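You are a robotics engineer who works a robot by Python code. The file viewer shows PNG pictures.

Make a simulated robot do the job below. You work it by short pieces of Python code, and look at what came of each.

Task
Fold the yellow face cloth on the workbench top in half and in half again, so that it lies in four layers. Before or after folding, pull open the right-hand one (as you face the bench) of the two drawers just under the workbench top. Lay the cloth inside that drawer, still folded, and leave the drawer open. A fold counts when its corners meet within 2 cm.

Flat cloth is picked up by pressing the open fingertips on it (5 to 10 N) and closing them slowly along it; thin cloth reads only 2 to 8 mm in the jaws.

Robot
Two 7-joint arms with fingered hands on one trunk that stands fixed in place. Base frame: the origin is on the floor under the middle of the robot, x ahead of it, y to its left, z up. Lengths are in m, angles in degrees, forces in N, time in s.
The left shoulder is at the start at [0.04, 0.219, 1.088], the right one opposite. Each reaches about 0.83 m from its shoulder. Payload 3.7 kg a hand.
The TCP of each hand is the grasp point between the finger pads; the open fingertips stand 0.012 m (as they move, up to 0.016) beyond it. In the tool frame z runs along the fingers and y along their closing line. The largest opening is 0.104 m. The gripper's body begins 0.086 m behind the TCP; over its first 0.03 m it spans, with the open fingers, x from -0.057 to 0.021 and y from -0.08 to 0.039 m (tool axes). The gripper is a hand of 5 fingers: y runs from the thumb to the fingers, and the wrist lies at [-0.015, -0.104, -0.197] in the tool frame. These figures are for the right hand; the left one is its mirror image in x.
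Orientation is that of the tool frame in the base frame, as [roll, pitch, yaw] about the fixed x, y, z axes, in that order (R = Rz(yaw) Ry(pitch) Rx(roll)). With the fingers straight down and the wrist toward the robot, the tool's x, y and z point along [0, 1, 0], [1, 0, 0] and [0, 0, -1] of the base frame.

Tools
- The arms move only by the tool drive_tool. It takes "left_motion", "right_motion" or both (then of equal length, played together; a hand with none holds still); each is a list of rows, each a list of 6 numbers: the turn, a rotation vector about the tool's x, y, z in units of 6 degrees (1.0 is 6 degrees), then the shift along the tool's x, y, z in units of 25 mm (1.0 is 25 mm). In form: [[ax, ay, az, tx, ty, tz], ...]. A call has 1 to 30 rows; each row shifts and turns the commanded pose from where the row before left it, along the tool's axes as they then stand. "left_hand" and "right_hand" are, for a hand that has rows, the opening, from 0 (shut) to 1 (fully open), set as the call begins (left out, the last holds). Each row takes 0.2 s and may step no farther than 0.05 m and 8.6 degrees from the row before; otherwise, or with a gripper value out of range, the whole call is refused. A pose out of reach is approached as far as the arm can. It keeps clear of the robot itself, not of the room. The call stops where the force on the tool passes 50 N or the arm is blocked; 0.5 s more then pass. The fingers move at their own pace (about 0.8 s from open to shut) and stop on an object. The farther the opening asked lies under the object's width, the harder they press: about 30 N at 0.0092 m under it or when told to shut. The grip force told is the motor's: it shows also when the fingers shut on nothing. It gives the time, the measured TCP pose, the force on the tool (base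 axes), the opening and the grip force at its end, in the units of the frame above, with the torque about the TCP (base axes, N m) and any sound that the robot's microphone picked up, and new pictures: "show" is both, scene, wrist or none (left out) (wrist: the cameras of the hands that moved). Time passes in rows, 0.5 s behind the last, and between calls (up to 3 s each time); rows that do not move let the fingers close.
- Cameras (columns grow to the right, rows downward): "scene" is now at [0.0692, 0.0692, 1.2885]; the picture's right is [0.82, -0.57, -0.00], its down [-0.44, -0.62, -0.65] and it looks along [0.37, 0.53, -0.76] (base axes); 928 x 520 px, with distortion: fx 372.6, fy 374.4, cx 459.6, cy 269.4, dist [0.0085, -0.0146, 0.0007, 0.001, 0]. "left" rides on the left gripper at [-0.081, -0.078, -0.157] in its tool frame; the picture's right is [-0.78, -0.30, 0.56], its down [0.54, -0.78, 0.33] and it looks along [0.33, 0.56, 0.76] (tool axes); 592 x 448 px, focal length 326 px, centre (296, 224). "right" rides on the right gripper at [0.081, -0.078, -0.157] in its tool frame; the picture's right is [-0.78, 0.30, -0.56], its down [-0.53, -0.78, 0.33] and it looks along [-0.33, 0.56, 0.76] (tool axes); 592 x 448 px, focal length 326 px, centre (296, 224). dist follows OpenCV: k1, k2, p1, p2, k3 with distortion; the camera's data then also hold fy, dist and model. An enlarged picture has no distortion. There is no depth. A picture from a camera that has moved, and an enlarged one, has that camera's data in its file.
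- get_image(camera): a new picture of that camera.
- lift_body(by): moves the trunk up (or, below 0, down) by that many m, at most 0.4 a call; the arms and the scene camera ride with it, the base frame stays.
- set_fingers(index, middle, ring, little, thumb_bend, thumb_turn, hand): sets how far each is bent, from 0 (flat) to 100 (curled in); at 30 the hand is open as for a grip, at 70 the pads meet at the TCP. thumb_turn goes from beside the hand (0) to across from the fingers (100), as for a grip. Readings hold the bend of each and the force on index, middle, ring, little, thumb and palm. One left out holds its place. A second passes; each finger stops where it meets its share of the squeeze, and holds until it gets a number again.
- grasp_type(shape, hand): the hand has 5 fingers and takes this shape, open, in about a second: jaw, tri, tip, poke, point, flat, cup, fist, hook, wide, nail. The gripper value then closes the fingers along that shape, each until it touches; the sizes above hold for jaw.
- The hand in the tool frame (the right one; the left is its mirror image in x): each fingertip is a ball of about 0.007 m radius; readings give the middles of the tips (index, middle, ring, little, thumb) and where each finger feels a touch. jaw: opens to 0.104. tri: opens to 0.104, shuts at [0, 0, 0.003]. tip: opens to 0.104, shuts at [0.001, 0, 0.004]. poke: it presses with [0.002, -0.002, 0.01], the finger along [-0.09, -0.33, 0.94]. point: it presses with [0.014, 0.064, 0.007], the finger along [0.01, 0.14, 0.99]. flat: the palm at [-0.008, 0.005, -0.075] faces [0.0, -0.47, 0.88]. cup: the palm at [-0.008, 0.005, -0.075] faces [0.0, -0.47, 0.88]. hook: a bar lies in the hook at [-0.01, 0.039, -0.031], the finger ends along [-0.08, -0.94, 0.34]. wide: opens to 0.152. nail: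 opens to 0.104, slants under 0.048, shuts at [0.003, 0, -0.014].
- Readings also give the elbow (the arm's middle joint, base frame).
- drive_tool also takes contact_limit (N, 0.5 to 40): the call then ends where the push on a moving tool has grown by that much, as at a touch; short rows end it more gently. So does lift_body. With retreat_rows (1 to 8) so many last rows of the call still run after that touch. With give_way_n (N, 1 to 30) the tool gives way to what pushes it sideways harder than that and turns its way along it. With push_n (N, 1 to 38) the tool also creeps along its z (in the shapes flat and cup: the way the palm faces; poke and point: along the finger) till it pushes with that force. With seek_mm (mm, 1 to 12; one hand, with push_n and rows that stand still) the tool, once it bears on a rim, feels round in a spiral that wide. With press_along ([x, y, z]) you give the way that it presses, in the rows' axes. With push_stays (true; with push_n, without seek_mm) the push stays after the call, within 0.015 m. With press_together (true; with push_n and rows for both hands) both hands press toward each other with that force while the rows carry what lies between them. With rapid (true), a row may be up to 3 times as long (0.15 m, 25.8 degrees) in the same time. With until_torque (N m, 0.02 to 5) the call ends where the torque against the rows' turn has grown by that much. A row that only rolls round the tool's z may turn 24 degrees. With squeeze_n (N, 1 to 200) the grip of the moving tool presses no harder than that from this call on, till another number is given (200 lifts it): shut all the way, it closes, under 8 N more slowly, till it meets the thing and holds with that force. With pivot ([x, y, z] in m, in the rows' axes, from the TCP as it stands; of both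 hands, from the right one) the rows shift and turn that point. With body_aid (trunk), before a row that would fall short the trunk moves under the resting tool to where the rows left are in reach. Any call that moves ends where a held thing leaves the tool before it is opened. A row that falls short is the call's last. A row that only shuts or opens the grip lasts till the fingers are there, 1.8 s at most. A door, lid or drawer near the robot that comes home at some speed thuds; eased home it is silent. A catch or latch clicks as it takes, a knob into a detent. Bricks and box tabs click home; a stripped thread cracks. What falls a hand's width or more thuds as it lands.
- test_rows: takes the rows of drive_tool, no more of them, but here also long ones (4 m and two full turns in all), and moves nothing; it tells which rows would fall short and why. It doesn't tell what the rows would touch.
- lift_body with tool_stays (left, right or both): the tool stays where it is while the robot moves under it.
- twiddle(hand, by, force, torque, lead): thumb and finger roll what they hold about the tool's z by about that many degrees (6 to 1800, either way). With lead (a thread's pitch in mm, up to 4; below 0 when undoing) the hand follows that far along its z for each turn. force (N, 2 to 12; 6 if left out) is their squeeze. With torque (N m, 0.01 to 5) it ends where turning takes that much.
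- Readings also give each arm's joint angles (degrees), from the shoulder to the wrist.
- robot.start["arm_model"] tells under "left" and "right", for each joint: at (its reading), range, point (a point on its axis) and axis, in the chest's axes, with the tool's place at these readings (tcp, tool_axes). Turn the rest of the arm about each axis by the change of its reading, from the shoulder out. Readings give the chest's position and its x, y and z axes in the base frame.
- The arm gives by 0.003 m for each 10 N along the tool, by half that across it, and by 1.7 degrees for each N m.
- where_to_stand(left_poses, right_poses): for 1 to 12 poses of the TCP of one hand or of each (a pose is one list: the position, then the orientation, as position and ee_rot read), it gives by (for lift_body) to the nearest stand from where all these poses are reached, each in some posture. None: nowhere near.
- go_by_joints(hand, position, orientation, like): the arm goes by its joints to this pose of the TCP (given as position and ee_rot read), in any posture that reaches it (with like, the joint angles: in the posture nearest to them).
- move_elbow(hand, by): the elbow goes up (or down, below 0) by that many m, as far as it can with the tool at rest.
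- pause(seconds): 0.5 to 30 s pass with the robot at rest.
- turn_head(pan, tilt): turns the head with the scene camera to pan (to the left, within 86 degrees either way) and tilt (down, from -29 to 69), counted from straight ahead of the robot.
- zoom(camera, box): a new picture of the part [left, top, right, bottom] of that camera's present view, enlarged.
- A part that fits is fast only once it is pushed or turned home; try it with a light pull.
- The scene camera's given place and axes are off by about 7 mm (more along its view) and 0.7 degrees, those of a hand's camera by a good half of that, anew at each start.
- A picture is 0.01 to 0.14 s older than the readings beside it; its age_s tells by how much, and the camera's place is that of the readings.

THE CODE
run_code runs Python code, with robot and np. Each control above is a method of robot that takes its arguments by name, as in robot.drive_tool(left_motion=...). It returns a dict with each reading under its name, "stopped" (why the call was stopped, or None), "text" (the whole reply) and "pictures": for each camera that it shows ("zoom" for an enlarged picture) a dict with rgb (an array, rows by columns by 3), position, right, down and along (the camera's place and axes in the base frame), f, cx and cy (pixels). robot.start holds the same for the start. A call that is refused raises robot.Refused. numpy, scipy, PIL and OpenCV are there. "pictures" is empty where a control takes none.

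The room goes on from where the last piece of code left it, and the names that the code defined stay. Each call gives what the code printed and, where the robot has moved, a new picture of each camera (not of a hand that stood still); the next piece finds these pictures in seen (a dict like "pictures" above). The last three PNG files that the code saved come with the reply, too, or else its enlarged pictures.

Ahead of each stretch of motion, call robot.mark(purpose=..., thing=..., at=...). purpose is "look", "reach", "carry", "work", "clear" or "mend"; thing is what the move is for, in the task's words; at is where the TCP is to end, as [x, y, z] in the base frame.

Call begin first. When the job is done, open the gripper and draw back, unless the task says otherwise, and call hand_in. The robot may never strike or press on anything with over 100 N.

Request:
begin()

```text
The code runs in /workdir/runs/start0.
t: 0.0
left_position: [0.3964, 0.3514, 1.1229]
left_ee_rot: [179.9, 0.1, 90.2]
left_ft_force: [-1.2, -0.2, -0.4]
left_torque: [-0.02, 0.0, -0.01]
left_finger_gap: 0.1037
left_grasp_force: 0.0
left_shape: jaw
left_bend: [30.0, 30.0, 30.0, 30.0, 30.0, 97.0]
left_finger forces: [0.0, 0.1, 0.0, 0.0, 0.0, 0.1]
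left_fingertips: [[-0.0068, 0.0577, 0.0027], [0.0111, 0.0591, 0.0042], [0.0278, 0.06, 0.0001], [0.0433, 0.0568, -0.0188], [-0.0001, -0.0583, 0.0023]]
left_joint angles: [4.5, 115.4, 25.9, 112.7, 106.6, -73.9, 33.0]
left_elbow: [0.0451, 0.4995, 1.2335]
right_position: [0.5823, -0.0977, 1.108]
right_ee_rot: [-179.9, 0.1, 89.9]
right_ft_force: [-1.4, -0.8, 0.7]
right_torque: [0.0, 0.0, 0.04]
right_finger_gap: 0.1036
right_grasp_force: 0.1
right_shape: jaw
right_bend: [30.0, 30.0, 30.0, 30.0, 30.0, 97.0]
right_finger forces: [0.1, 0.0, 0.0, 0.1, 0.2, 0.1]
right_fingertips: [[0.006, 0.058, 0.003], [-0.0103, 0.0592, 0.0037], [-0.0271, 0.0583, 0.0006], [-0.0435, 0.0573, -0.019], [-0.0001, -0.0588, 0.0017]]
right_joint angles: [101.0, 21.8, -64.3, 78.0, -117.0, 98.8, -131.4]
right_elbow: [0.3335, -0.3222, 1.1559]
trunk travel left (down, up): [-0.325, 0.146]
chest position: [0.0016, 0.0007, 1.0875]
chest axes: [[1.0, 0.0002, -0.0014], [-0.0002, 1.0, -0.0013], [0.0014, 0.0013, 1.0]]
head pan, tilt: [54.9, 49.6]
at 0 s; pictures: scene, right, left
```

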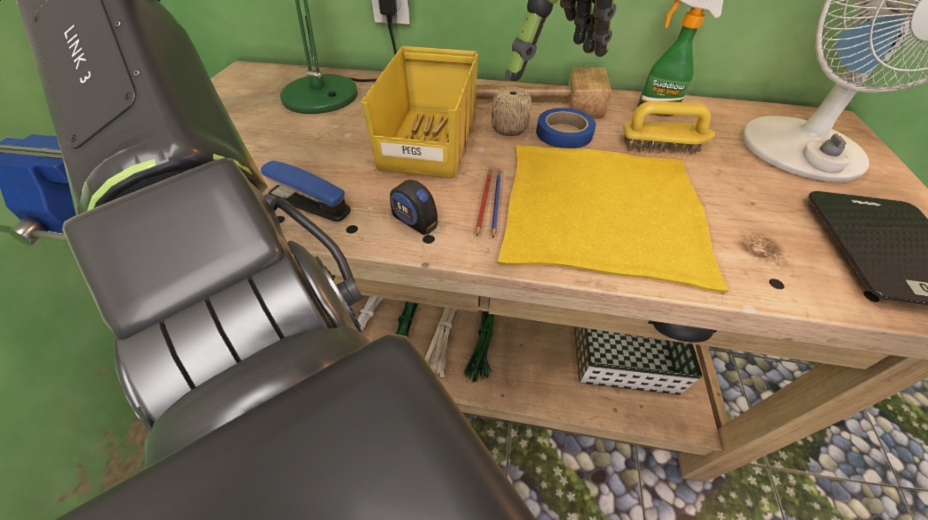

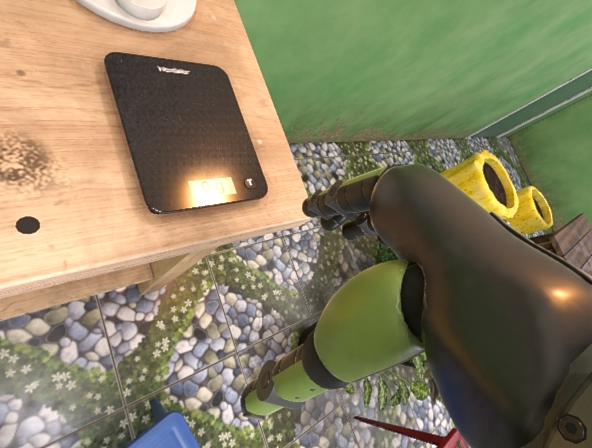

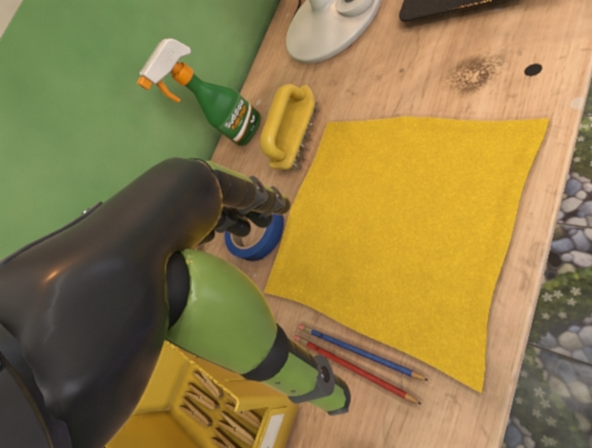

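```python
import json
s=robot.start
print(s.keys())
for k,p in s['pictures'].items():
    print(k,{a:(b if a!='rgb' else b.shape) for a,b in p.items()})
print(json.dumps(s['arm_model'],default=str))
z=robot.zoom(camera='scene',box=[440,100,800,400])
print({a:(b if a!='rgb' else b.shape) for a,b in z['pictures']['zoom'].items()})
z2=robot.zoom(camera='scene',box=[560,270,860,440])
z3=robot.zoom(camera='scene',box=[330,230,630,400])
```

```text
dict_keys(['stopped', 'text', 't', 'left_position', 'left_ee_rot', 'left_ft_force', 'left_torque', 'left_finger_gap', 'left_grasp_force', 'left_shape', 'left_bend', 'left_finger forces', 'left_fingertips', 'left_joint angles', 'left_elbow', 'right_position', 'right_ee_rot', 'right_ft_force', 'right_torque', 'right_finger_gap', 'right_grasp_force', 'right_shape', 'right_bend', 'right_finger forces', 'right_fingertips', 'right_joint angles', 'right_elbow', 'trunk travel left (down, up)', 'chest position', 'chest axes', 'head pan, tilt', 'pictures', 'arm_model'])
scene {'position': array([0.0692, 0.0692, 1.2885]), 'right': array([ 8.183e-01, -5.748e-01, -4.000e-04]), 'down': array([-0.4387, -0.6241, -0.6466]), 'along': array([ 0.3714,  0.5292, -0.7629]), 'f': 372.6, 'cx': 459.6, 'cy': 269.4, 'fy': 374.4, 'dist': array([ 0.0085, -0.0146,  0.0007,  0.001 ,  0.    ]), 'model': 'radial', 'age_s': 0.03, 'rgb': (520, 928, 3)}
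right {'position': array([ 0.5043, -0.0149,  1.2642]), 'right': array([ 0.298 , -0.775 ,  0.5573]), 'down': array([-0.7772, -0.536 , -0.3299]), 'along': array([ 0.5543, -0.3348, -0.762 ]), 'f': 325.6, 'cx': 296.0, 'cy': 224.0, 'age_s': 0.048, 'rgb': (448, 592, 3)}
left {'position': array([0.3189, 0.2697, 1.2798]), 'right': array([-0.2919, -0.7781, -0.5561]), 'down': array([-0.7796,  0.5305, -0.3329]), 'along': array([ 0.5541,  0.3364, -0.7615]), 'f': 325.6, 'cx': 296.0, 'cy': 224.0, 'age_s': 0.028, 'rgb': (448, 592, 3)}
{"left": {"at": [4.54, 115.4, 25.92, 112.65, 106.61, -73.91, 33.0], "range": [[-66.0, 170.0], [-23.0, 147.0], [-147.0, 147.0], [2.0, 144.0], [-164.0, 164.0], [-115.0, 115.0], [-172.0, 172.0]], "point": [[0.0385, 0.1492, 0.0008], [0.0385, 0.2177, 0.0009], [0.0352, 0.3036, 0.0417], [0.0448, 0.5003, 0.1462], [0.1269, 0.4667, 0.1825], [0.2884, 0.3629, 0.2352], [0.3216, 0.3631, 0.1914]], "axis": [[0.0, -1.0, -0.0013], [0.9968, -0.0001, 0.0805], [0.0345, -0.9028, -0.4286], [0.5011, 0.3867, -0.7742], [-0.8113, 0.5213, -0.2647], [-0.4319, -0.8395, -0.3297], [-0.6035, -0.0027, 0.7973]], "slides": [false, false, false, false, false, false, false], "tcp": [0.3933, 0.3485, 0.0382], "tool_axes": [[-0.0028, 1.0, 0.0012], [1.0, 0.0028, 0.0022], [0.0022, 0.0012, -1.0]]}, "right": {"at": [100.99, 21.77, -64.27, 78.03, -117.02, 98.81, -131.36], "range": [[-66.0, 170.0], [-23.0, 147.0], [-147.0, 147.0], [2.0, 144.0], [-164.0, 164.0], [-115.0, 115.0], [-172.0, 172.0]], "point": [[0.0385, -0.152, 0.0004], [0.0385, -0.2205, 0.0004], [0.1252, -0.2559, 0.0173], [0.3325, -0.3216, 0.0666], [0.3894, -0.2629, 0.1165], [0.4747, -0.1154, 0.2195], [0.5079, -0.1153, 0.1756]], "axis": [[0.0, -1.0, -0.0013], [0.1919, 0.0013, -0.9814], [0.9114, -0.3712, 0.1778], [-0.3309, -0.4042, 0.8527],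 [0.4283, 0.7408, 0.5174], [-0.5987, 0.6615, -0.4516], [0.6032, 0.0014, -0.7976]], "slides": [false, false, false, false, false, false, false], "tcp": [0.5795, -0.1, 0.0225], "tool_axes": [[-0.0001, 1.0, 0.0017], [1.0, 0.0001, 0.0017], [0.0017, 0.0017, -1.0]]}}
{'position': array([0.0692, 0.0692, 1.2885]), 'right': array([ 8.183e-01, -5.748e-01, -4.000e-04]), 'down': array([-0.4387, -0.6241, -0.6466]), 'along': array([ 0.3714,  0.5292, -0.7629]), 'f': 644.0, 'cx': 185.3, 'cy': 293.4, 'age_s': 0.03, 'rgb': (518, 928, 3)}
at 0 s; pictures: 002_zoom.png, 003_zoom.png, 004_zoom.png
```

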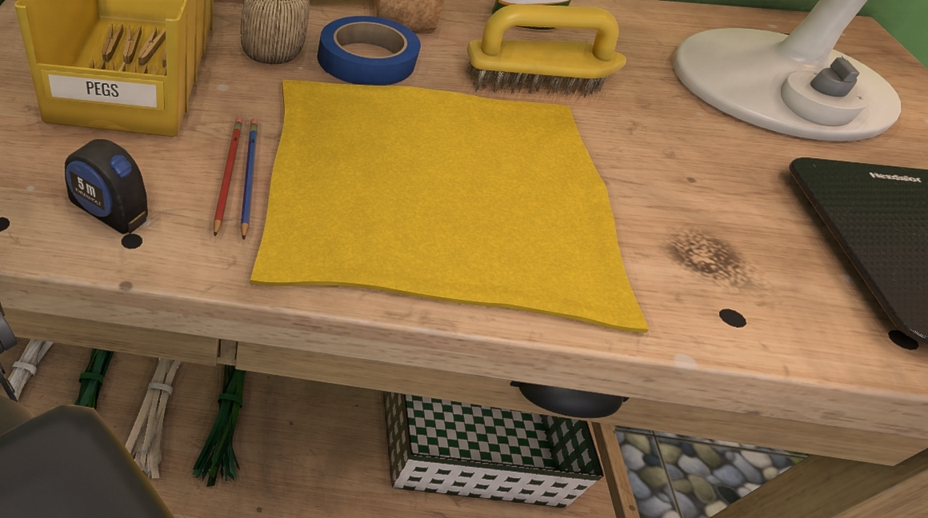

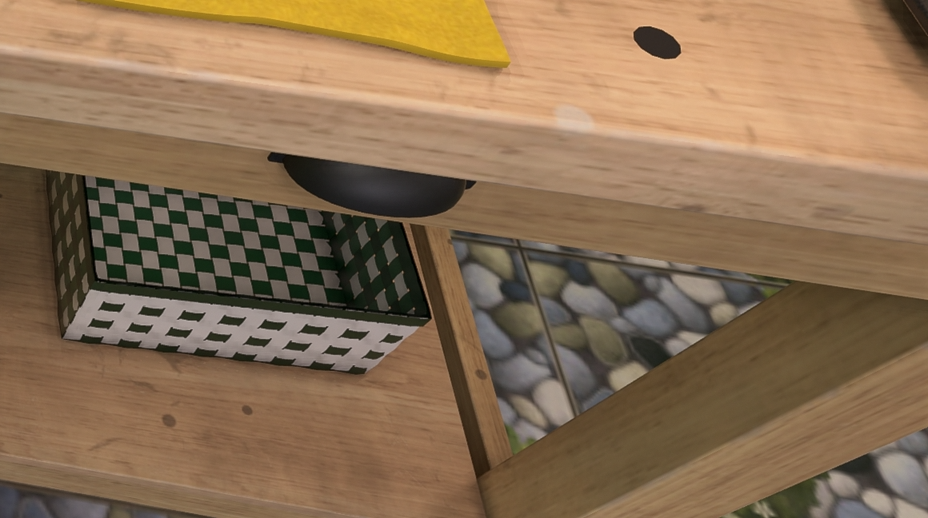

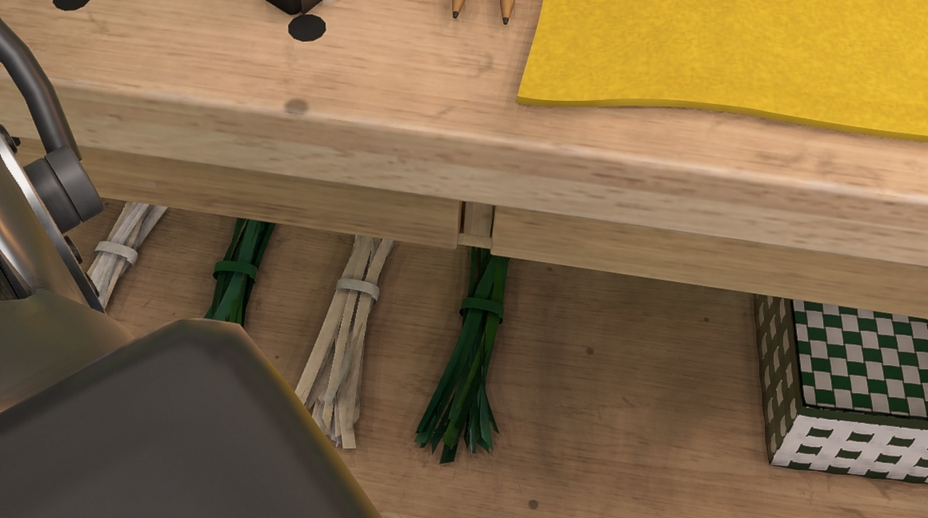

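```python
import cv2
from PIL import Image
from scipy.spatial.transform import Rotation as Rot
np.set_printoptions(precision=4,suppress=True)
def ray(p,u,v):
    if 'dist' in p and p.get('dist') is not None:
        K=np.array([[p['f'],0,p['cx']],[0,p.get('fy',p['f']),p['cy']],[0,0,1.]])
        x,y=cv2.undistortPoints(np.array([[[u,v]]],float),K,np.array(p['dist'],float))[0,0]
    else:
        x=(u-p['cx'])/p['f'];y=(v-p['cy'])/p['f']
    d=np.array(p['right'])*x+np.array(p['down'])*y+np.array(p['along'])
    return np.array(p['position']),d/np.linalg.norm(d)
def onz(p,u,v,z):
    o,d=ray(p,u,v);return o+d*(z-o[2])/d[2]
def tri(*obs):
    A=np.zeros((3,3));b=np.zeros(3);rs=[]
    for p,u,v in obs:
        o,d=ray(p,u,v);M=np.eye(3)-np.outer(d,d);A+=M;b+=M@o;rs.append((o,M))
    X=np.linalg.solve(A,b)
    return X,[round(float(np.linalg.norm(M@(X-o))),4) for o,M in rs]
def proj(p,X):
    d=np.array(X)-np.array(p['position'])
    x,y,z=d@np.array(p['right']),d@np.array(p['down']),d@np.array(p['along'])
    x/=z;y/=z
    if 'dist' in p and p.get('dist') is not None:
        k1,k2,p1,p2,k3=p['dist'];r2=x*x+y*y;f=1+k1*r2+k2*r2*r2+k3*r2**3
        x,y=x*f+2*p1*x*y+p2*(r2+2*x*x),y*f+p1*(r2+2*y*y)+2*p2*x*y
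    return np.array([p['cx']+p['f']*x,p['cy']+p.get('fy',p['f'])*y])
S0=s['pictures']['scene'];L0=s['pictures']['left'];R0=s['pictures']['right'];Z=z['pictures']['zoom']
for n,a,b in [('FL',(283,80),(265,293)),('FR',(570,105),(327,122)),('NR',(648,329),(550,118)),('NL',(251,281),(482,391)),('hole',(732.5,318),(533,70)),('pencilR',(215,236),(420,403)),('pencilB',(245,239),(427,380))]:
    print(n,tri((Z,*a),(L0,*b)))
print('hole',tri((Z,732.5,318),(L0,533,70),(R0,28,225)),tri((Z,732.5,318),(R0,28,225)),tri((L0,533,70),(R0,28,225)))
zr=robot.zoom(camera='right',box=[0,150,330,400])
zl=robot.zoom(camera='left',box=[240,60,592,420])
```

```text
FL (array([0.5196, 0.5235, 0.9033]), [0.0012, 0.0012])
FR (array([0.7336, 0.3193, 0.9005]), [0.0028, 0.0028])
NR (array([0.5259, 0.1109, 0.8958]), [0.0025, 0.0025])
NL (array([0.314 , 0.3217, 0.8936]), [0.0017, 0.0017])
hole (array([0.5978, 0.0799, 0.8883]), [0.0035, 0.0035])
pencilR (array([0.3228, 0.3826, 0.8907]), [0.0016, 0.0016])
pencilB (array([0.3399, 0.3639, 0.893 ]), [0.0005, 0.0005])
hole (array([0.5992, 0.0791, 0.8868]), [0.0035, 0.0037, 0.0009]) (array([0.5979, 0.0774, 0.8916]), [0.0004, 0.0004]) (array([0.6003, 0.0796, 0.8807]), [0.0003, 0.0003])
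at 0 s; pictures: 005_zoom.png, 006_zoom.png
```

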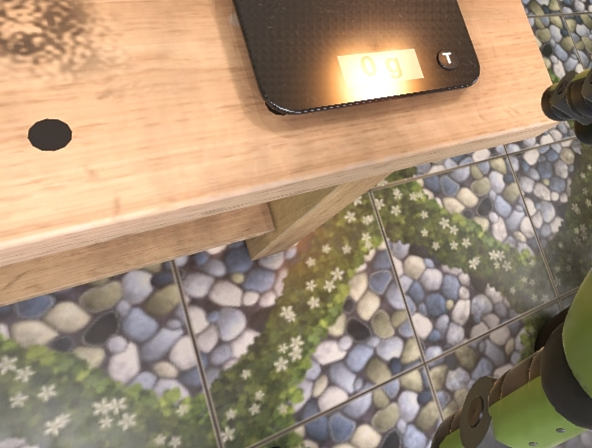

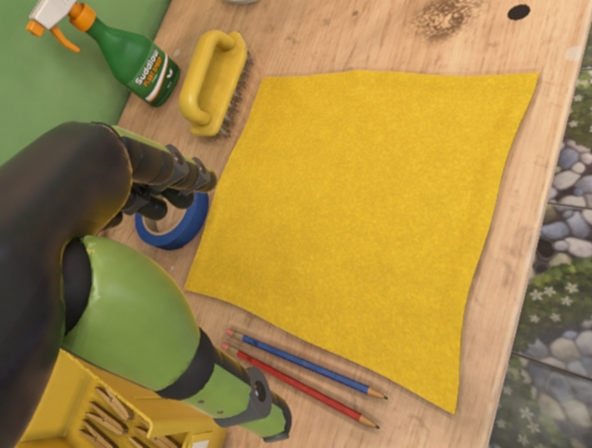

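```python
ZB=0.892
zz1=robot.zoom(camera='scene',box=[340,20,620,200])['pictures']['zoom']
zz2=robot.zoom(camera='scene',box=[490,120,750,310])['pictures']['zoom']
zz3=robot.zoom(camera='scene',box=[720,240,928,400])['pictures']['zoom']
for n,p,pts in [('edge top scene',Z,[(0,270),(300,309),(600,358),(928,402)]),('L',L0,[(590,82),(560,200),(505,430)]),('R',R0,[(0,283),(150,253),(303,218)])]:
    print(n,[onz(p,*q,ZB) for q in pts])
```

```text
edge top scene [array([0.1507, 0.4539, 0.892 ]), array([0.3271, 0.2789, 0.892 ]), array([0.4783, 0.1154, 0.892 ]), array([ 0.6333, -0.0394,  0.892 ])]
L [array([0.5375, 0.0625, 0.892 ]), array([0.4413, 0.1608, 0.892 ]), array([0.282 , 0.3201, 0.892 ])]
R [array([0.5442, 0.0615, 0.892 ]), array([ 0.6299, -0.0274,  0.892 ]), array([ 0.792 , -0.1858,  0.892 ])]
at 0 s; pictures: 007_zoom.png, 008_zoom.png, 009_zoom.png
```

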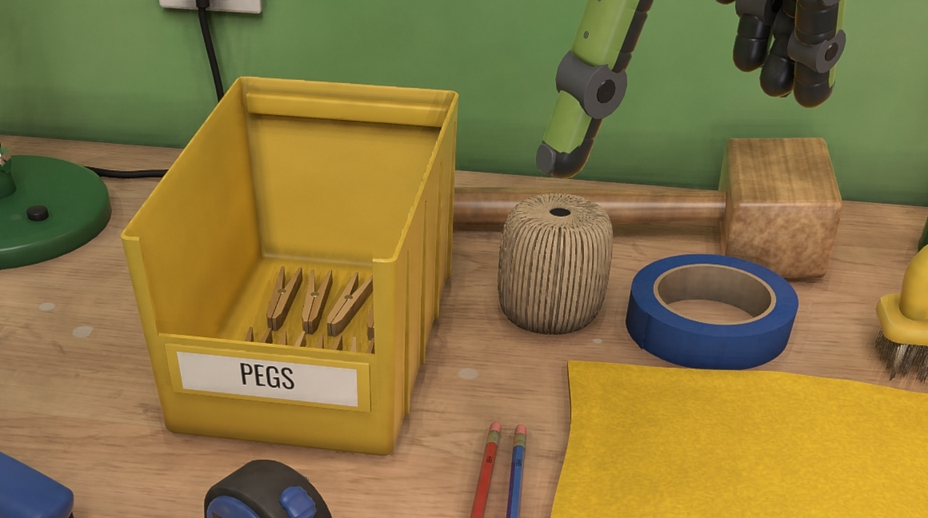

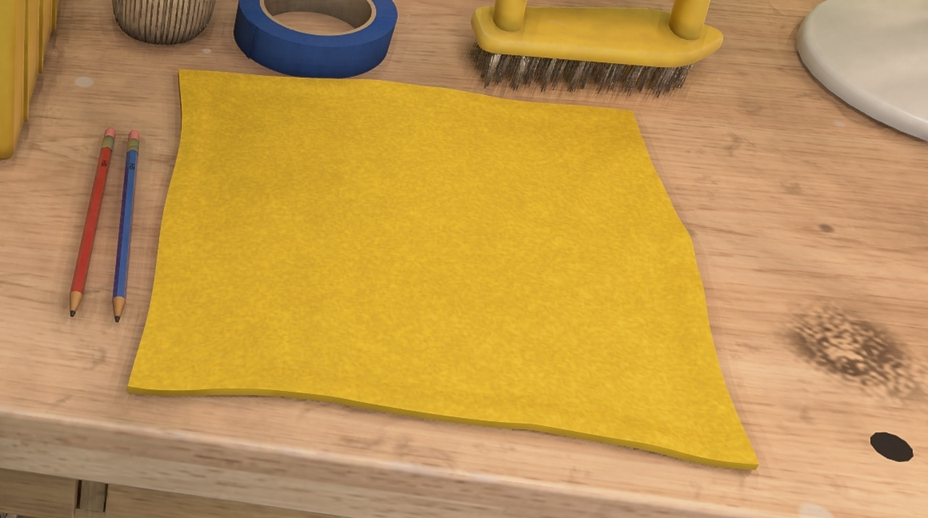

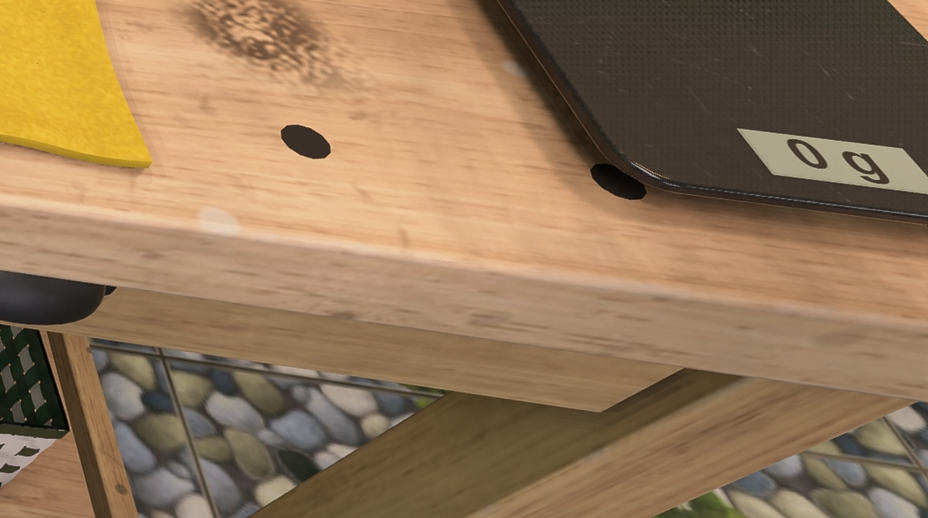

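```python
U=np.array([1,-1,0])/np.sqrt(2);V=np.array([1,1,0])/np.sqrt(2);W=np.array([0,0,1.])
B=np.array([U,V,W]).T   # bench->base
def tob(X): return B.T@np.array(X)
def fromb(b): return B@np.array(b,float)
def onv(p,a,b,v):
    o,d=ray(p,a,b);return tob(o+d*(v-o@V)/(d@V))
def onu(p,a,b,u):
    o,d=ray(p,a,b);return tob(o+d*(u-o@U)/(d@U))
for n,q in dict(FL=(179,70),FR=(634,111),NR=(757,465),NL=(128,386),penB0=(117,321),penB1=(134,131),tape=(320,78),brushL=(480,85),brushR=(688,93)).items():
    print(n,tob(onz(zz2,*q,ZB+0.003)))
for n,q in dict(FL=(265,293),FR=(327,122),NR=(550,118),NL=(482,391)).items():
    print('L',n,tob(onz(L0,*q,ZB+0.003)))
for n,q in dict(binNR=(392,453),binNL=(165,430),twine=(555,333),tape=(712,369)).items():
    print(n,tob(onz(zz1,*q,ZB)))
b=tob(onz(zz1,392,453,ZB))
print('bin top near right',onv(zz1,396,262,b[1]), 'far right',onu(zz1,458,93,b[0]))
print('edge',tob(onz(zz3,400,258,ZB)),tob(onz(zz2,200,436,ZB)))
ve=0.425
print('edge bottom',onv(zz3,400,327,ve),onv(z3['pictures']['zoom'],470,203,ve))
Z2=z2['pictures']['zoom'];Z3=z3['pictures']['zoom']
for vf in (0.43,0.44,0.45,0.46,0.47):
    print(vf,'drawer BR',onv(zz3,600,411,vf),'BL',onv(Z3,491,254,vf),'handleL',onv(Z2,269,160,vf),'handleR',onv(Z2,472,188,vf))
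print('R cam drawer BR',tri((zz3,600,411),(zr['pictures']['zoom'],275,230)), tob(tri((zz3,600,411),(zr['pictures']['zoom'],275,230))[0]))
```

```text
FL [-0.0044  0.7516  0.895 ]
FR [0.3001 0.7537 0.895 ]
NR [0.2967 0.4514 0.895 ]
NL [-0.0078  0.45    0.895 ]
penB0 [-0.0188  0.496   0.895 ]
penB1 [-0.028   0.6734  0.895 ]
tape [0.0931 0.7583 0.895 ]
brushL [0.2019 0.7683 0.895 ]
brushR [0.341  0.7826 0.895 ]
L FL [-0.0023  0.7443  0.895 ]
L FR [0.2932 0.7483 0.895 ]
L NR [0.291  0.4505 0.895 ]
L NL [-0.0036  0.4492  0.895 ]
binNR [-0.1027  0.636   0.892 ]
binNL [-0.2468  0.6351  0.892 ]
twine [-0.0162  0.791   0.892 ]
tape [0.0907 0.7638 0.892 ]
bin top near right [-0.0993  0.636   1.0126] far right [-0.1027  0.8924  1.004 ]
edge [0.3828 0.4207 0.892 ] [0.0311 0.4257 0.892 ]
edge bottom [0.4179 0.425  0.8405] [-0.024   0.425   0.8415]
0.43 drawer BR [0.5345 0.43   0.7915] BL [-0.0116  0.43    0.7931] handleL [0.2181 0.43   0.8276] handleR [0.3094 0.43   0.8281]
0.44 drawer BR [0.5506 0.44   0.7765] BL [-0.0119  0.44    0.7782] handleL [0.2247 0.44   0.8137] handleR [0.3187 0.44   0.8142]
0.45 drawer BR [0.5667 0.45   0.7616] BL [-0.0122  0.45    0.7633] handleL [0.2313 0.45   0.7998] handleR [0.328  0.45   0.8004]
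0.46 drawer BR [0.5828 0.46   0.7466] BL [-0.0126  0.46    0.7484] handleL [0.2378 0.46   0.7859] handleR [0.3373 0.46   0.7865]
0.47 drawer BR [0.5988 0.47   0.7317] BL [-0.0129  0.47    0.7335] handleL [0.2444 0.47   0.7721] handleR [0.3466 0.47   0.7726]
R cam drawer BR (array([ 0.6201, -0.0539,  0.8426]), [0.0054, 0.0054]) [0.4766 0.4003 0.8426]
at 0 s; pictures: none, as the robot has not moved
```

```python
zb=robot.zoom(camera='scene',box=[590,70,750,170])['pictures']['zoom']
zlb=robot.zoom(camera='left',box=[215,60,375,190])['pictures']['zoom']
last=dict(s)
def upd(r):
    for k,v in r.items():
        if k!='pictures': last[k]=v
    return r
def pose(h,r=None):
    r=r or last
    return np.array(r[h+'_position'],float),Rot.from_euler('xyz',r[h+'_ee_rot'],degrees=True).as_matrix()
def ori(alpha,tilt=0,pitch=0):
    """y (thumb->fingers) at bench angle alpha from u; z down; tilt: about tool y; pitch: about tool x"""
    a=np.radians(alpha);y=U*np.cos(a)+V*np.sin(a);zz=-W;x=np.cross(y,zz)
    R=np.array([x,y,zz]).T
    return R@Rot.from_euler('y',tilt,degrees=True).as_matrix()@Rot.from_euler('x',pitch,degrees=True).as_matrix()
def eul(R): return Rot.from_matrix(R).as_euler('xyz',degrees=True)
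def rows_from(p0,R0_,poses):
    out=[];p,R=p0,R0_
    for q,Q in poses:
        out.append(list(np.degrees(Rot.from_matrix(R.T@Q).as_rotvec())/6)+list(R.T@(q-p)/0.025));p,R=q,Q
    return [[float(x) for x in r] for r in out]
from scipy.interpolate import CubicSpline,PchipInterpolator
from scipy.spatial.transform import Slerp
def path(keys,n,ease=True):
    """keys: list of (t,p,R), t from 0..1"""
    ts=np.array([k[0] for k in keys],float);P=np.array([k[1] for k in keys])
    sp=PchipInterpolator(ts,P) if len(keys)>2 else (lambda t:P[0]+(P[1]-P[0])*t)
    sl=Slerp(ts,Rot.from_matrix([k[2] for k in keys]))
    out=[]
    for i in range(1,n+1):
        t=i/n
        if ease: t=0.5*t+0.5*(3*t*t-2*t**3)
        t=min(t,1.0)
        out.append((np.array(sp(t)),sl(t).as_matrix()))
    return out
def mx(rows):
    r=np.array(rows);return round(np.linalg.norm(r[:,:3],axis=1).max()*6,1),round(np.linalg.norm(r[:,3:],axis=1).max()*.025,3)
# arm model
AM=s['arm_model']
def fk(h,q,chest=None):
    m=AM[h];T=np.eye(4);pts=[]
    for a,pt,ax,qi in zip(m['at'],m['point'],m['axis'],q):
        pts.append((T@np.r_[pt,1])[:3])
        Rj=Rot.from_rotvec(np.array(ax)/np.linalg.norm(ax)*np.radians(qi-a)).as_matrix()
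        Tj=np.eye(4);Tj[:3,:3]=Rj;Tj[:3,3]=np.array(pt)-Rj@np.array(pt);T=T@Tj
    c=np.array(last['chest position'] if chest is None else chest)
    return (T@np.r_[m['tcp'],1])[:3]+c,T[:3,:3]@np.array(m['tool_axes']).T,np.array(pts)+c
from scipy.optimize import least_squares
def ik(h,p,R,q0,chest=None,w=2e-4):
    rg=np.array(AM[h]['range'])
    def f(q):
        a,Q,_=fk(h,q,chest)
        return np.r_[a-p,0.2*Rot.from_matrix(Q.T@R).as_rotvec(),w*np.radians(q-np.array(q0))*10]
    r=least_squares(f,np.clip(q0,rg[:,0]+2.1,rg[:,1]-2.1),bounds=(rg[:,0]+2,rg[:,1]-2))
    return r.x,np.linalg.norm(r.fun[:6])
for t in (10,20,30):
    RL=ori(0,t);RR=ori(180,-t)
    print(t,'zL',tob(RL[:,2]),'zR',tob(RR[:,2]))
    for h,R,pp in (('left',RL,[(0.283,0.725,0.905),(0.15,0.725,1.02),(0.03,0.725,0.915)]),('right',RR,[(0.283,0.475,0.905),(0.15,0.475,1.02),(0.03,0.475,0.915)])):
        q=np.array(last[h+'_joint angles']);p0,R00=pose(h)
        ps=path([(0,p0,R00),(1,fromb(pp[0]),R)],20)
        for a,Q in ps: q,e=ik(h,a,Q,q)
        for b in pp:
            q,e=ik(h,fromb(b),R,q);print(h,b,q.round(0),round(e,4),'elbow',tob(fk(h,q)[2][3]))
```

```text
10 zL [-0.      0.1736 -0.9848] zR [ 0.      0.1736 -0.9848]
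left (0.283, 0.725, 0.905) [-64. 145.  34.  61. 157. -29. -59.] 0.0444 elbow [-0.0739  0.4791  1.1908]
left (0.15, 0.725, 1.02) [-52. 138.  32.  52. 157. -57. -63.] 0.0 elbow [-0.1286  0.4694  1.2258]
left (0.03, 0.725, 0.915) [-47. 118.  26.  69. 149. -48. -72.] 0.0 elbow [-0.2322  0.4678  1.1806]
right (0.283, 0.475, 0.905) [ 108.  -13. -145.   42. -162.  -69. -120.] 0.0371 elbow [0.3359 0.1403 1.1681]
right (0.15, 0.475, 1.02) [ 126.  -21. -137.   49. -162.  -68. -103.] 0.0221 elbow [0.2675 0.1351 1.2469]
right (0.03, 0.475, 0.915) [ 119.  -21. -127.   71. -162.  -37. -110.] 0.0567 elbow [0.276  0.1466 1.2207]
20 zL [-0.      0.342  -0.9397] zR [ 0.      0.342  -0.9397]
left (0.283, 0.725, 0.905) [-64. 145.  36.  64. 142. -23. -51.] 0.0312 elbow [-0.0736  0.4789  1.1912]
left (0.15, 0.725, 1.02) [-46. 133.  33.  66. 141. -45. -56.] 0.0 elbow [-0.1606  0.4639  1.2326]
left (0.03, 0.725, 0.915) [-41. 112.  25.  80. 132. -38. -65.] 0.0 elbow [-0.263   0.457   1.1725]
right (0.283, 0.475, 0.905) [ 111.  -12. -145.   48. -162.  -62. -127.] 0.014 elbow [0.3391 0.1338 1.1821]
right (0.15, 0.475, 1.02) [ 128.  -21. -136.   52. -162.  -62. -108.] 0.0006 elbow [0.2634 0.1311 1.2553]
right (0.03, 0.475, 0.915) [ 120.  -21. -126.   75. -162.  -30. -116.] 0.0384 elbow [0.2743 0.1452 1.2247]
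30 zL [-0.     0.5   -0.866] zR [ 0.     0.5   -0.866]
left (0.283, 0.725, 0.905) [-64. 145.  36.  69. 117. -17. -32.] 0.021 elbow [-0.0734  0.4788  1.1914]
left (0.15, 0.725, 1.02) [-44. 128.  37.  78. 119. -37. -44.] 0.0 elbow [-0.1878  0.4633  1.2245]
left (0.03, 0.725, 0.915) [-40. 105.  30.  90. 107. -33. -51.] 0.0 elbow [-0.2907  0.4483  1.1466]
right (0.283, 0.475, 0.905) [ 113.   -8. -143.   57. -162.  -52. -135.] 0.0 elbow [0.3525 0.1202 1.1947]
right (0.15, 0.475, 1.02) [ 132.  -16. -135.   66. -157.  -48. -120.] 0.0 elbow [0.2774 0.1084 1.2797]
right (0.03, 0.475, 0.915) [ 121.  -21. -125.   78. -162.  -21. -122.] 0.0204 elbow [0.2735 0.1447 1.2261]
at 0 s; pictures: 010_zoom.png, 011_zoom.png
```

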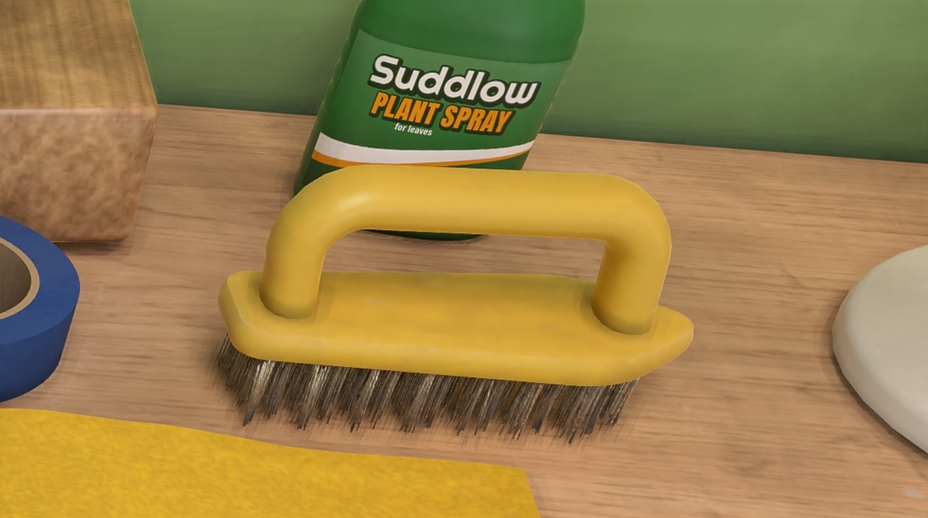

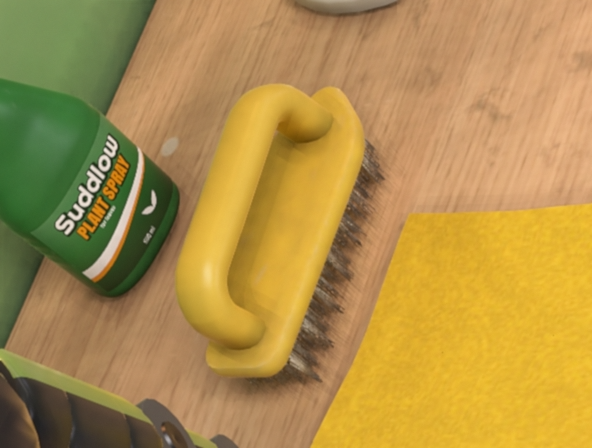

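```python
def fkf(h):
    m=AM[h];at=np.radians(m['at']);pt=np.array(m['point']);ax=np.array(m['axis']);ax/=np.linalg.norm(ax,axis=1)[:,None]
    Ks=[np.array([[0,-a[2],a[1]],[a[2],0,-a[0]],[-a[1],a[0],0]]) for a in ax];K2=[K@K for K in Ks]
    tcp=np.array(m['tcp']);TA=np.array(m['tool_axes']).T
    def f(q):
        R=np.eye(3);t=np.zeros(3);P=np.zeros((7,3));A=np.zeros((7,3))
        for i in range(7):
            P[i]=R@pt[i]+t;A[i]=R@ax[i];d=q[i]-at[i]
            Rj=np.eye(3)+np.sin(d)*Ks[i]+(1-np.cos(d))*K2[i]
            t=t+R@(pt[i]-Rj@pt[i]);R=R@Rj
        return R@tcp+t,R@TA,P,A
    return f
FK={h:fkf(h) for h in('left','right')}
def ik(h,p,R,q0,cz=None,it=60,m=2):
    c=np.array(last['chest position'],float)
    if cz is not None:c[2]=cz
    rg=np.radians(np.array(AM[h]['range'])+[m,-m]);q=np.clip(np.radians(q0),rg[:,0],rg[:,1])
    for _ in range(it):
        a,Q,P,A=FK[h](q);e=np.r_[p-c-a,0.2*cv2.Rodrigues(R@Q.T)[0].ravel()]
        if np.linalg.norm(e)<2e-4:break
        J=np.r_[np.cross(A,a-P).T,0.2*A.T]
        for k in range(2):
            dq=J.T@np.linalg.solve(J@J.T+3e-4*np.eye(6),e)
            bad=((q<=rg[:,0]+1e-9)&(dq<0))|((q>=rg[:,1]-1e-9)&(dq>0))
            if not bad.any():break
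            J=J*(~bad)
        dq*=min(1,0.4/max(1e-9,np.abs(dq).max()));q=np.clip(q+dq,rg[:,0],rg[:,1])
    return np.degrees(q),np.linalg.norm(e),P+c
rng=np.random.default_rng(0)
def sols(h,p,R,n=25,cz=None):
    rg=np.array(AM[h]['range']);out=[]
    for _ in range(n):
        q,e,P=ik(h,p,R,rng.uniform(rg[:,0],rg[:,1]),cz)
        out.append((e,min((q-rg[:,0]).min(),(rg[:,1]-q).min()),q,P))
    ok=[o for o in out if o[0]<1e-3]
    return sorted(ok,key=lambda o:-o[1]) if ok else [min(out,key=lambda o:o[0])]
for h,al,t,pp in (('left',0,20,[(0.283,0.725,0.905),(0.03,0.725,0.915)]),('left',0,30,[(0.283,0.725,0.905)]),('left',20,20,[(0.283,0.725,0.905),(0.03,0.725,0.915)]),('right',180,-20,[(0.283,0.475,0.905),(0.03,0.475,0.915)]),('right',160,-15,[(0.283,0.475,0.905),(0.03,0.475,0.915)])):
    for b in pp:
        print(h,al,t,b)
        for e,mg,q,P in sols(h,fromb(b),ori(al,t))[:4]: print('   ',round(e,4),round(mg),q.round(0),'elbow',tob(P[3]).round(2))
print('brush tip',tob(tri((zb,693,325),(zlb,334,88))[0]),tri((zb,693,325),(zlb,334,88))[1])
print('bristles',tob(onz(zb,575,440,ZB)),tob(onz(zb,248,425,ZB)),tob(onz(zb,430,432,ZB)))
for zq in (0.91,0.92,0.93): print(tob(onz(zb,430,375,zq)),tob(onz(zlb,322,257,zq)))
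```

```text
left 0 20 (0.283, 0.725, 0.905)
    0.0001 40 [ 68.  20. -16.  47.  40. -75. -54.] elbow [0.   0.46 1.  ]
    0.0002 28 [ 101.   33. -119.   47.  124.  -41.  -48.] elbow [-0.05  0.49  1.13]
    0.0001 12 [107.  -3. 135.  47.  86.  52.  78.] elbow [0.09 0.4  1.17]
    0.0002 11 [  68.   14.   -1.   47. -153.   78.  121.] elbow [0.02 0.45 0.99]
left 0 20 (0.03, 0.725, 0.915)
    0.0 44 [ 82.  77. -76.  80. -79.  56. 128.] elbow [-0.28  0.46  1.08]
    0.0 43 [ 104.   77. -104.   80.  -72.   51.  126.] elbow [-0.28  0.46  1.11]
    0.0 42 [ 44.  66. -20.  80. -99.  73. 128.] elbow [-0.25  0.46  1.  ]
    0.0 24 [-42. 112.  26.  80. -49.  38. 116.] elbow [-0.26  0.46  1.17]
left 0 30 (0.283, 0.725, 0.905)
    0.0002 54 [ 70.  34. -46.  60.  55. -61. -40.] elbow [-0.06  0.48  1.01]
    0.0 51 [ 66.  30. -37.  60.  49. -64. -43.] elbow [-0.05  0.48  0.99]
    0.0 43 [ 61.  21. -16.  60.  34. -72. -52.] elbow [-0.01  0.45  0.96]
    0.0 34 [ 60.  11.   3.  60.  19. -77. -62.] elbow [0.03 0.43 0.95]
left 20 20 (0.283, 0.725, 0.905)
    0.0001 52 [ 80.  33. -64.  54.  58. -61. -13.] elbow [-0.04  0.49  1.05]
    0.0 52 [ 84.  34. -74.  54.  65. -58. -10.] elbow [-0.05  0.49  1.06]
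    0.0 44 [ 69.  25. -33.  54.  37. -71. -22.] elbow [-0.01  0.47  1.  ]
    0.0 26 [ 66.   3.  16.  54.  -4. -78. -46.] elbow [0.07 0.41 0.98]
left 20 20 (0.03, 0.725, 0.915)
    0.0 55 [ 75.  77. -69.  89.  78. -56. -18.] elbow [-0.28  0.46  1.07]
    0.0 55 [ 68.  76. -60.  89.  77. -58. -19.] elbow [-0.28  0.46  1.06]
    0.0001 40 [ 39.  63. -14.  89.  63. -75. -26.] elbow [-0.25  0.46  0.99]
    0.0 37 [ 37.  59.  -8.  89.  59. -78. -28.] elbow [-0.23  0.46  0.97]
right 180 -20 (0.283, 0.475, 0.905)
    0.0001 18 [ 91.  -5. -92.  41. -49.  73.  78.] elbow [0.37 0.13 1.1 ]
    0.0002 17 [  96.   -6. -105.   41.  -35.   70.   74.] elbow [0.37 0.13 1.12]
    0.0001 17 [ 85.  -6. -75.  41. 113. -79. -98.] elbow [0.37 0.13 1.07]
    0.0001 17 [ 85.  -6. -74.  41. 112. -79. -98.] elbow [0.37 0.13 1.07]
right 180 -20 (0.03, 0.475, 0.915)
    0.003 2 [ 93. -21. -90.  60. -64.  55. 112.] elbow [0.29 0.17 1.1 ]
right 160 -15 (0.283, 0.475, 0.905)
    0.0 17 [  74.   -6.  -52.   53. -100.   82.  110.] elbow [0.36 0.12 1.01]
    0.0 14 [ 71.  -9. -44.  53.  72. -86. -71.] elbow [0.35 0.13 1.  ]
    0.0 13 [  70.  -10.  -40.   53. -112.   88.  108.] elbow [0.34 0.13 1.  ]
    0.0001 2 [ 114.  -12. -145.   53.   13.   51.   76.] elbow [0.33 0.13 1.2 ]
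right 160 -15 (0.03, 0.475, 0.915)
    0.001 2 [ 94. -21. -90.  65. 102. -51. -37.] elbow [0.29 0.17 1.11]
    0.0009 2 [ 93. -21. -90.  65. -78.  51. 143.] elbow [0.29 0.17 1.11]
    0.0009 2 [ 93. -21. -90.  65. -78.  51. 143.] elbow [0.29 0.17 1.11]
    0.0009 2 [ 93. -21. -90.  65. -78.  51. 143.] elbow [0.29 0.17 1.11]
brush tip [0.3422 0.7879 0.9338] [0.0031, 0.0031]
bristles [0.3239 0.7811 0.892 ] [0.2076 0.7708 0.892 ] [0.2728 0.7775 0.892 ]
[0.2669 0.785  0.91  ] [0.2602 0.776  0.91  ]
[0.2598 0.7668 0.92  ] [0.2541 0.7663 0.92  ]
[0.2528 0.7487 0.93  ] [0.248  0.7565 0.93  ]
at 0 s; pictures: none, as the robot has not moved
```

```python
for h,al,t,pp in (('right',180,-25,[(0.283,0.475,0.905),(0.15,0.475,1.02),(0.03,0.475,0.915)]),('right',180,-30,[(0.03,0.475,0.915)]),('right',170,-25,[(0.03,0.475,0.915)]),('right',190,-30,[(0.03,0.475,0.915)])):
    for b in pp:
        print(h,al,t,b)
        for e,mg,q,P in sols(h,fromb(b),ori(al,t))[:5]: print('   ',round(e,4),round(mg),q.round(0),'elbow',tob(P[3]).round(2))
def palmup(up=10,yaw=0):
    zz=V*np.cos(np.radians(up))+W*np.sin(np.radians(up));y=-W*np.cos(np.radians(up))+V*np.sin(np.radians(up))
    return Rot.from_euler('z',yaw,degrees=True).as_matrix()@np.array([np.cross(y,zz),y,zz]).T
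for b in [(0.28,0.44,0.84),(0.28,0.22,0.84)]:
    print('drawer',b)
    for e,mg,q,P in sols('right',fromb(b),palmup(10),40)[:10]: print('   ',round(e,4),round(mg),q.round(0),'elbow',tob(P[3]).round(2))
```

```text
right 180 -25 (0.283, 0.475, 0.905)
    0.0 21 [ 100.   -2. -113.   50.  -24.   60.   69.] elbow [0.38 0.12 1.14]
    0.0 18 [ 76.  -5. -56.  50. -87.  82.  85.] elbow [0.37 0.12 1.02]
    0.0001 14 [  70.   -9.  -41.   50. -103.   90.   84.] elbow [0.35 0.13 1.  ]
    0.0001 9 [ 67. -14. -27.  50.  63. -96. -98.] elbow [0.32 0.14 0.98]
    0.0 7 [ 110.  -10. -140.   50.   11.   59.   54.] elbow [0.35 0.13 1.18]
right 180 -25 (0.15, 0.475, 1.02)
    0.0001 15 [103.  -8. -86.  59. -52.  64. 101.] elbow [0.35 0.13 1.16]
    0.0001 13 [ 116.  -10. -108.   60.  -22.   55.   88.] elbow [0.33 0.12 1.22]
    0.0 13 [ 93. -10. -68.  59. -73.  74. 106.] elbow [0.35 0.14 1.11]
    0.0 9 [ 86. -14. -56.  59.  93. -82. -72.] elbow [0.33 0.15 1.08]
    0.0 3 [ 130.  -18. -135.   59. -161.  -55. -113.] elbow [0.27 0.12 1.27]
right 180 -25 (0.03, 0.475, 0.915)
    0.0 4 [ 98. -19. -98.  66. 123. -44. -70.] elbow [0.3  0.17 1.13]
    0.0001 3 [ 103.  -20. -104.   66.  135.  -40.  -75.] elbow [0.29 0.16 1.15]
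    0.0 2 [ 79. -21. -74.  66.  89. -64. -63.] elbow [0.29 0.17 1.04]
    0.0001 2 [ 106.  -21. -108.   66.  -38.   38.  102.] elbow [0.29 0.16 1.16]
    0.0001 2 [ 78. -21. -72.  66.  88. -65. -63.] elbow [0.29 0.17 1.03]
right 180 -30 (0.03, 0.475, 0.915)
    0.0001 6 [ 84. -17. -83.  71.  95. -52. -62.] elbow [0.32 0.16 1.06]
    0.0 5 [ 78. -18. -76.  71. -93.  58. 118.] elbow [0.31 0.16 1.03]
    0.0 5 [ 105.  -18. -106.   71.  -47.   32.  105.] elbow [0.3  0.16 1.16]
    0.0001 2 [  69.  -21.  -65.   71. -106.   69.  116.] elbow [0.28 0.16 0.99]
    0.0001 2 [  69.  -21.  -65.   71. -106.   69.  116.] elbow [0.28 0.16 0.99]
right 170 -25 (0.03, 0.475, 0.915)
    0.0001 5 [ 88. -18. -86.  71. -87.  51. 134.] elbow [0.31 0.16 1.08]
    0.0002 2 [ 110.  -21. -110.   71.  135.  -30.  -60.] elbow [0.28 0.16 1.18]
    0.0001 2 [ 110.  -21. -110.   71.  135.  -30.  -60.] elbow [0.28 0.16 1.18]
    0.0001 2 [ 110.  -21. -110.   71.  -45.   30.  120.] elbow [0.28 0.16 1.18]
right 190 -30 (0.03, 0.475, 0.915)
    0.0 5 [ 94. -18. -94.  65. 124. -48. -85.] elbow [0.31 0.16 1.11]
    0.0 5 [ 85. -18. -83.  65. -73.  56. 100.] elbow [0.31 0.16 1.07]
    0.0 5 [ 97. -18. -98.  65. -51.  46.  93.] elbow [0.31 0.16 1.12]
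    0.0 5 [ 97. -18. -98.  65. -50.  46.  93.] elbow [0.31 0.16 1.12]
    0.0 2 [ 106.  -21. -110.   65.  -26.   39.   81.] elbow [0.29 0.16 1.16]
drawer (0.28, 0.44, 0.84)
    0.0 40 [  48.   20.  -77.  104.    9.  -46. -132.] elbow [ 0.41 -0.03  0.89]
    0.0002 40 [  50.   20.  -79.  104.    9.  -46. -129.] elbow [ 0.41 -0.02  0.9 ]
    0.0 34 [  80.   17. -113.  104.   -1.  -43.  -85.] elbow [0.45 0.03 1.03]
    0.0 22 [  90.   12. -125.  104.   -5.  -44.  -68.] elbow [0.44 0.06 1.08]
    0.0001 12 [  29.   11.  -54.  104.   13.  -51. -160.] elbow [ 0.33 -0.04  0.82]
    0.0 11 [ 10. -11. -28. 104.  13. -58. 161.] elbow [ 0.18 -0.03  0.79]
    0.0 4 [  25.    8.  -48.  104.   14.  -52. -168.] elbow [ 0.3  -0.04  0.81]
    0.0 3 [ 104.   -3. -144.  104.  -11.  -47.  -38.] elbow [0.38 0.11 1.15]
    0.0001 2 [  24.    7.  -47.  104.   14.  -52. -170.] elbow [ 0.3  -0.04  0.8 ]
    0.0 2 [  5. -21. -20. 104.  12. -61. 148.] elbow [ 0.13 -0.01  0.8 ]
drawer (0.28, 0.22, 0.84)
    0.0 2 [  85.   42. -139.  142.  -30.  -60.  -74.] elbow [ 0.5  -0.1   1.05]
    0.0001 2 [  58.   54. -110.  142.  -22.  -50.  -99.] elbow [ 0.48 -0.18  0.98]
    0.0 2 [  58.   54. -110.  142.  -21.  -50.  -99.] elbow [ 0.48 -0.18  0.98]
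    0.0 2 [  31.   56.  -80.  142.  -11.  -45. -120.] elbow [ 0.44 -0.23  0.92]
    0.0 2 [  30.   56.  -79.  142.  -10.  -45. -121.] elbow [ 0.43 -0.23  0.92]
    0.0 2 [  31.   56.  -80.  142.  -11.  -45. -121.] elbow [ 0.43 -0.23  0.92]
    0.0 2 [  74.   49. -127.  142.  153.   55.   95.] elbow [ 0.49 -0.14  1.02]
    0.0 2 [  24.   55.  -72.  142.   -8.  -45. -127.] elbow [ 0.42 -0.24  0.91]
    0.0002 2 [  51.   56. -102.  142.  -19.  -49. -105.] elbow [ 0.47 -0.2   0.96]
    0.0001 2 [-18.  22. -22. 142.  25. -53. 168.] elbow [ 0.21 -0.26  0.8 ]
at 0 s; pictures: none, as the robot has not moved
```

```python
RL=ori(5,25);RR=ori(175,-25)
hL=fromb((0.272,0.705,0.975));hR=fromb((0.27,0.462,0.975))
p0,Q0=pose('left')
rl=rows_from(p0,Q0,path([(0,p0,Q0),(1,hL,RL)],12));print(mx(rl))
print(robot.test_rows(left_motion=rl)['text'])
p0,Q0=pose('right')
rr=rows_from(p0,Q0,path([(0,p0,Q0),(1,hR,RR)],22));print(mx(rr))
print(robot.test_rows(right_motion=rr)['text'])
for h,p,R,lk in (('left',hL,RL,[85,38,-75,58,70,-55,-30]),('right',hR,RR,[85,-2,-72,55,110,-72,-88])):
    q1,e,P=ik(h,p,R,lk);print(h,q1.round(0),e,tob(P[3]))
    q0=np.array(last[h+'_joint angles'])
    for t in np.linspace(0,1,9):
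        a,Q,P=fk(h,q0+(q1-q0)*t);print('  ',tob(a),'z',tob(Q[:,2]).round(2),'elb',tob(P[3]).round(2))
```

```text
(np.float64(4.9), np.float64(0.034))
every row is in reach
left fingertips at the last pose, as now bent (base frame): [[0.731, 0.265, 0.97], [0.742, 0.276, 0.976], [0.752, 0.286, 0.987], [0.753, 0.292, 1.011], [0.645, 0.344, 0.974]]
(np.float64(7.5), np.float64(0.016))
right hand would fall short: row 11, 12, 13, 14, 15, 16, 17, 18, 19, 20, 21, 22 (row 11: joint 7 at its end (1 is at the shoulder); short by 0.014 m and 7.0 degrees; another posture of the arm reaches the last pose; with body_aid the robot looks for a place from which the rows are in reach)
right fingertips at the last pose, as now bent (base frame): [[0.476, 0.177, 0.971], [0.487, 0.188, 0.977], [0.498, 0.197, 0.988], [0.503, 0.199, 1.012], [0.555, 0.091, 0.974]]
left [ 89.  40. -73.  63.  73. -62. -25.] 8.66498389789718e-05 [-0.0802  0.4973  1.0903]
   [0.0323 0.526  1.1252] z [-0.  0. -1.] elb [-0.32  0.39  1.23]
   [-0.0025  0.5848  1.1137] z [ 0.12 -0.01 -0.99] elb [-0.34  0.39  1.18]
   [-0.0201  0.6323  1.0805] z [ 0.2  -0.02 -0.98] elb [-0.35  0.41  1.13]
   [-0.0111  0.6678  1.0354] z [ 0.24 -0.04 -0.97] elb [-0.33  0.43  1.08]
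   [0.0251 0.6908 0.9908] z [ 0.24 -0.06 -0.97] elb [-0.3   0.45  1.05]
   [0.0819 0.702  0.9572] z [ 0.2  -0.03 -0.98] elb [-0.25  0.47  1.03]
   [0.1484 0.7047 0.941 ] z [ 0.13  0.05 -0.99] elb [-0.19  0.49  1.03]
   [0.2142 0.7039 0.9459] z [ 0.04  0.2  -0.98] elb [-0.14  0.5   1.05]
   [0.272  0.7049 0.975 ] z [-0.04  0.42 -0.91] elb [-0.08  0.5   1.09]
right [ 89.   2. -72.  60. 110. -73. -83.] 6.651697619490474e-05 [0.4046 0.1016 1.0868]
   [0.4815 0.3405 1.1099] z [-0.  0. -1.] elb [0.46 0.01 1.15]
   [0.3489 0.404  1.1203] z [-0.53  0.16 -0.83] elb [0.46 0.02 1.15]
   [0.2516 0.4321 1.202 ] z [-0.93  0.19 -0.31] elb [0.45 0.04 1.14]
   [0.2447 0.4554 1.3064] z [-0.9   0.22  0.37] elb [0.45 0.05 1.13]
   [0.3191 0.4966 1.3569] z [-0.43  0.37  0.82] elb [0.44 0.06 1.12]
   [0.4076 0.5474 1.3066] z [0.18 0.62 0.76] elb [0.43 0.07 1.11]
   [0.4356 0.5743 1.1763] z [0.55 0.81 0.22] elb [0.42 0.08 1.1 ]
   [0.3766 0.5465 1.0409] z [ 0.46  0.76 -0.47] elb [0.41 0.09 1.1 ]
   [0.27  0.462 0.975] z [ 0.04  0.42 -0.91] elb [0.4  0.1  1.09]
at 0 s; pictures: scene
```

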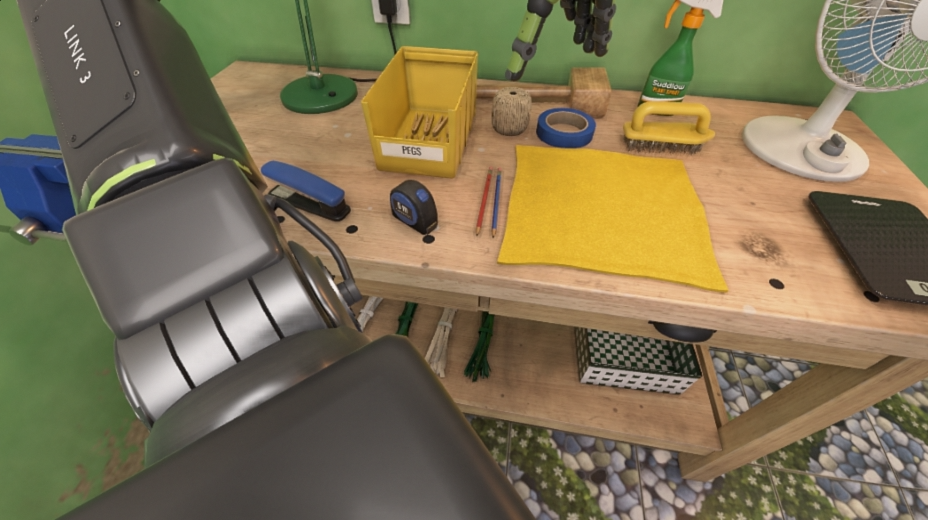

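```python
robot.mark(purpose="look",thing="right-hand drawer",at=list(last['right_position']))
r=upd(robot.turn_head(pan=22,tilt=54));S1=r['pictures']['scene']
print({a:b for a,b in S1.items() if a!='rgb'})
c=proj(S1,fromb((0.275,0.43,0.81)));print(c)
zh=robot.zoom(camera='scene',box=[c[0]-80,c[1]-45,c[0]+80,c[1]+45])['pictures']['zoom']
```

```text
{'position': array([0.0941, 0.0308, 1.2824]), 'right': array([ 0.3748, -0.9271,  0.0007]), 'down': array([-0.7502, -0.3037, -0.5873]), 'along': array([ 0.5447,  0.2196, -0.8094]), 'f': 372.6, 'cx': 459.6, 'cy': 269.4, 'fy': 374.4, 'dist': array([ 0.0085, -0.0146,  0.0007,  0.001 ,  0.    ]), 'model': 'radial', 'age_s': 0.05}
[506.6143 239.2725]
at 1 s; pictures: scene, 016_zoom.png
```

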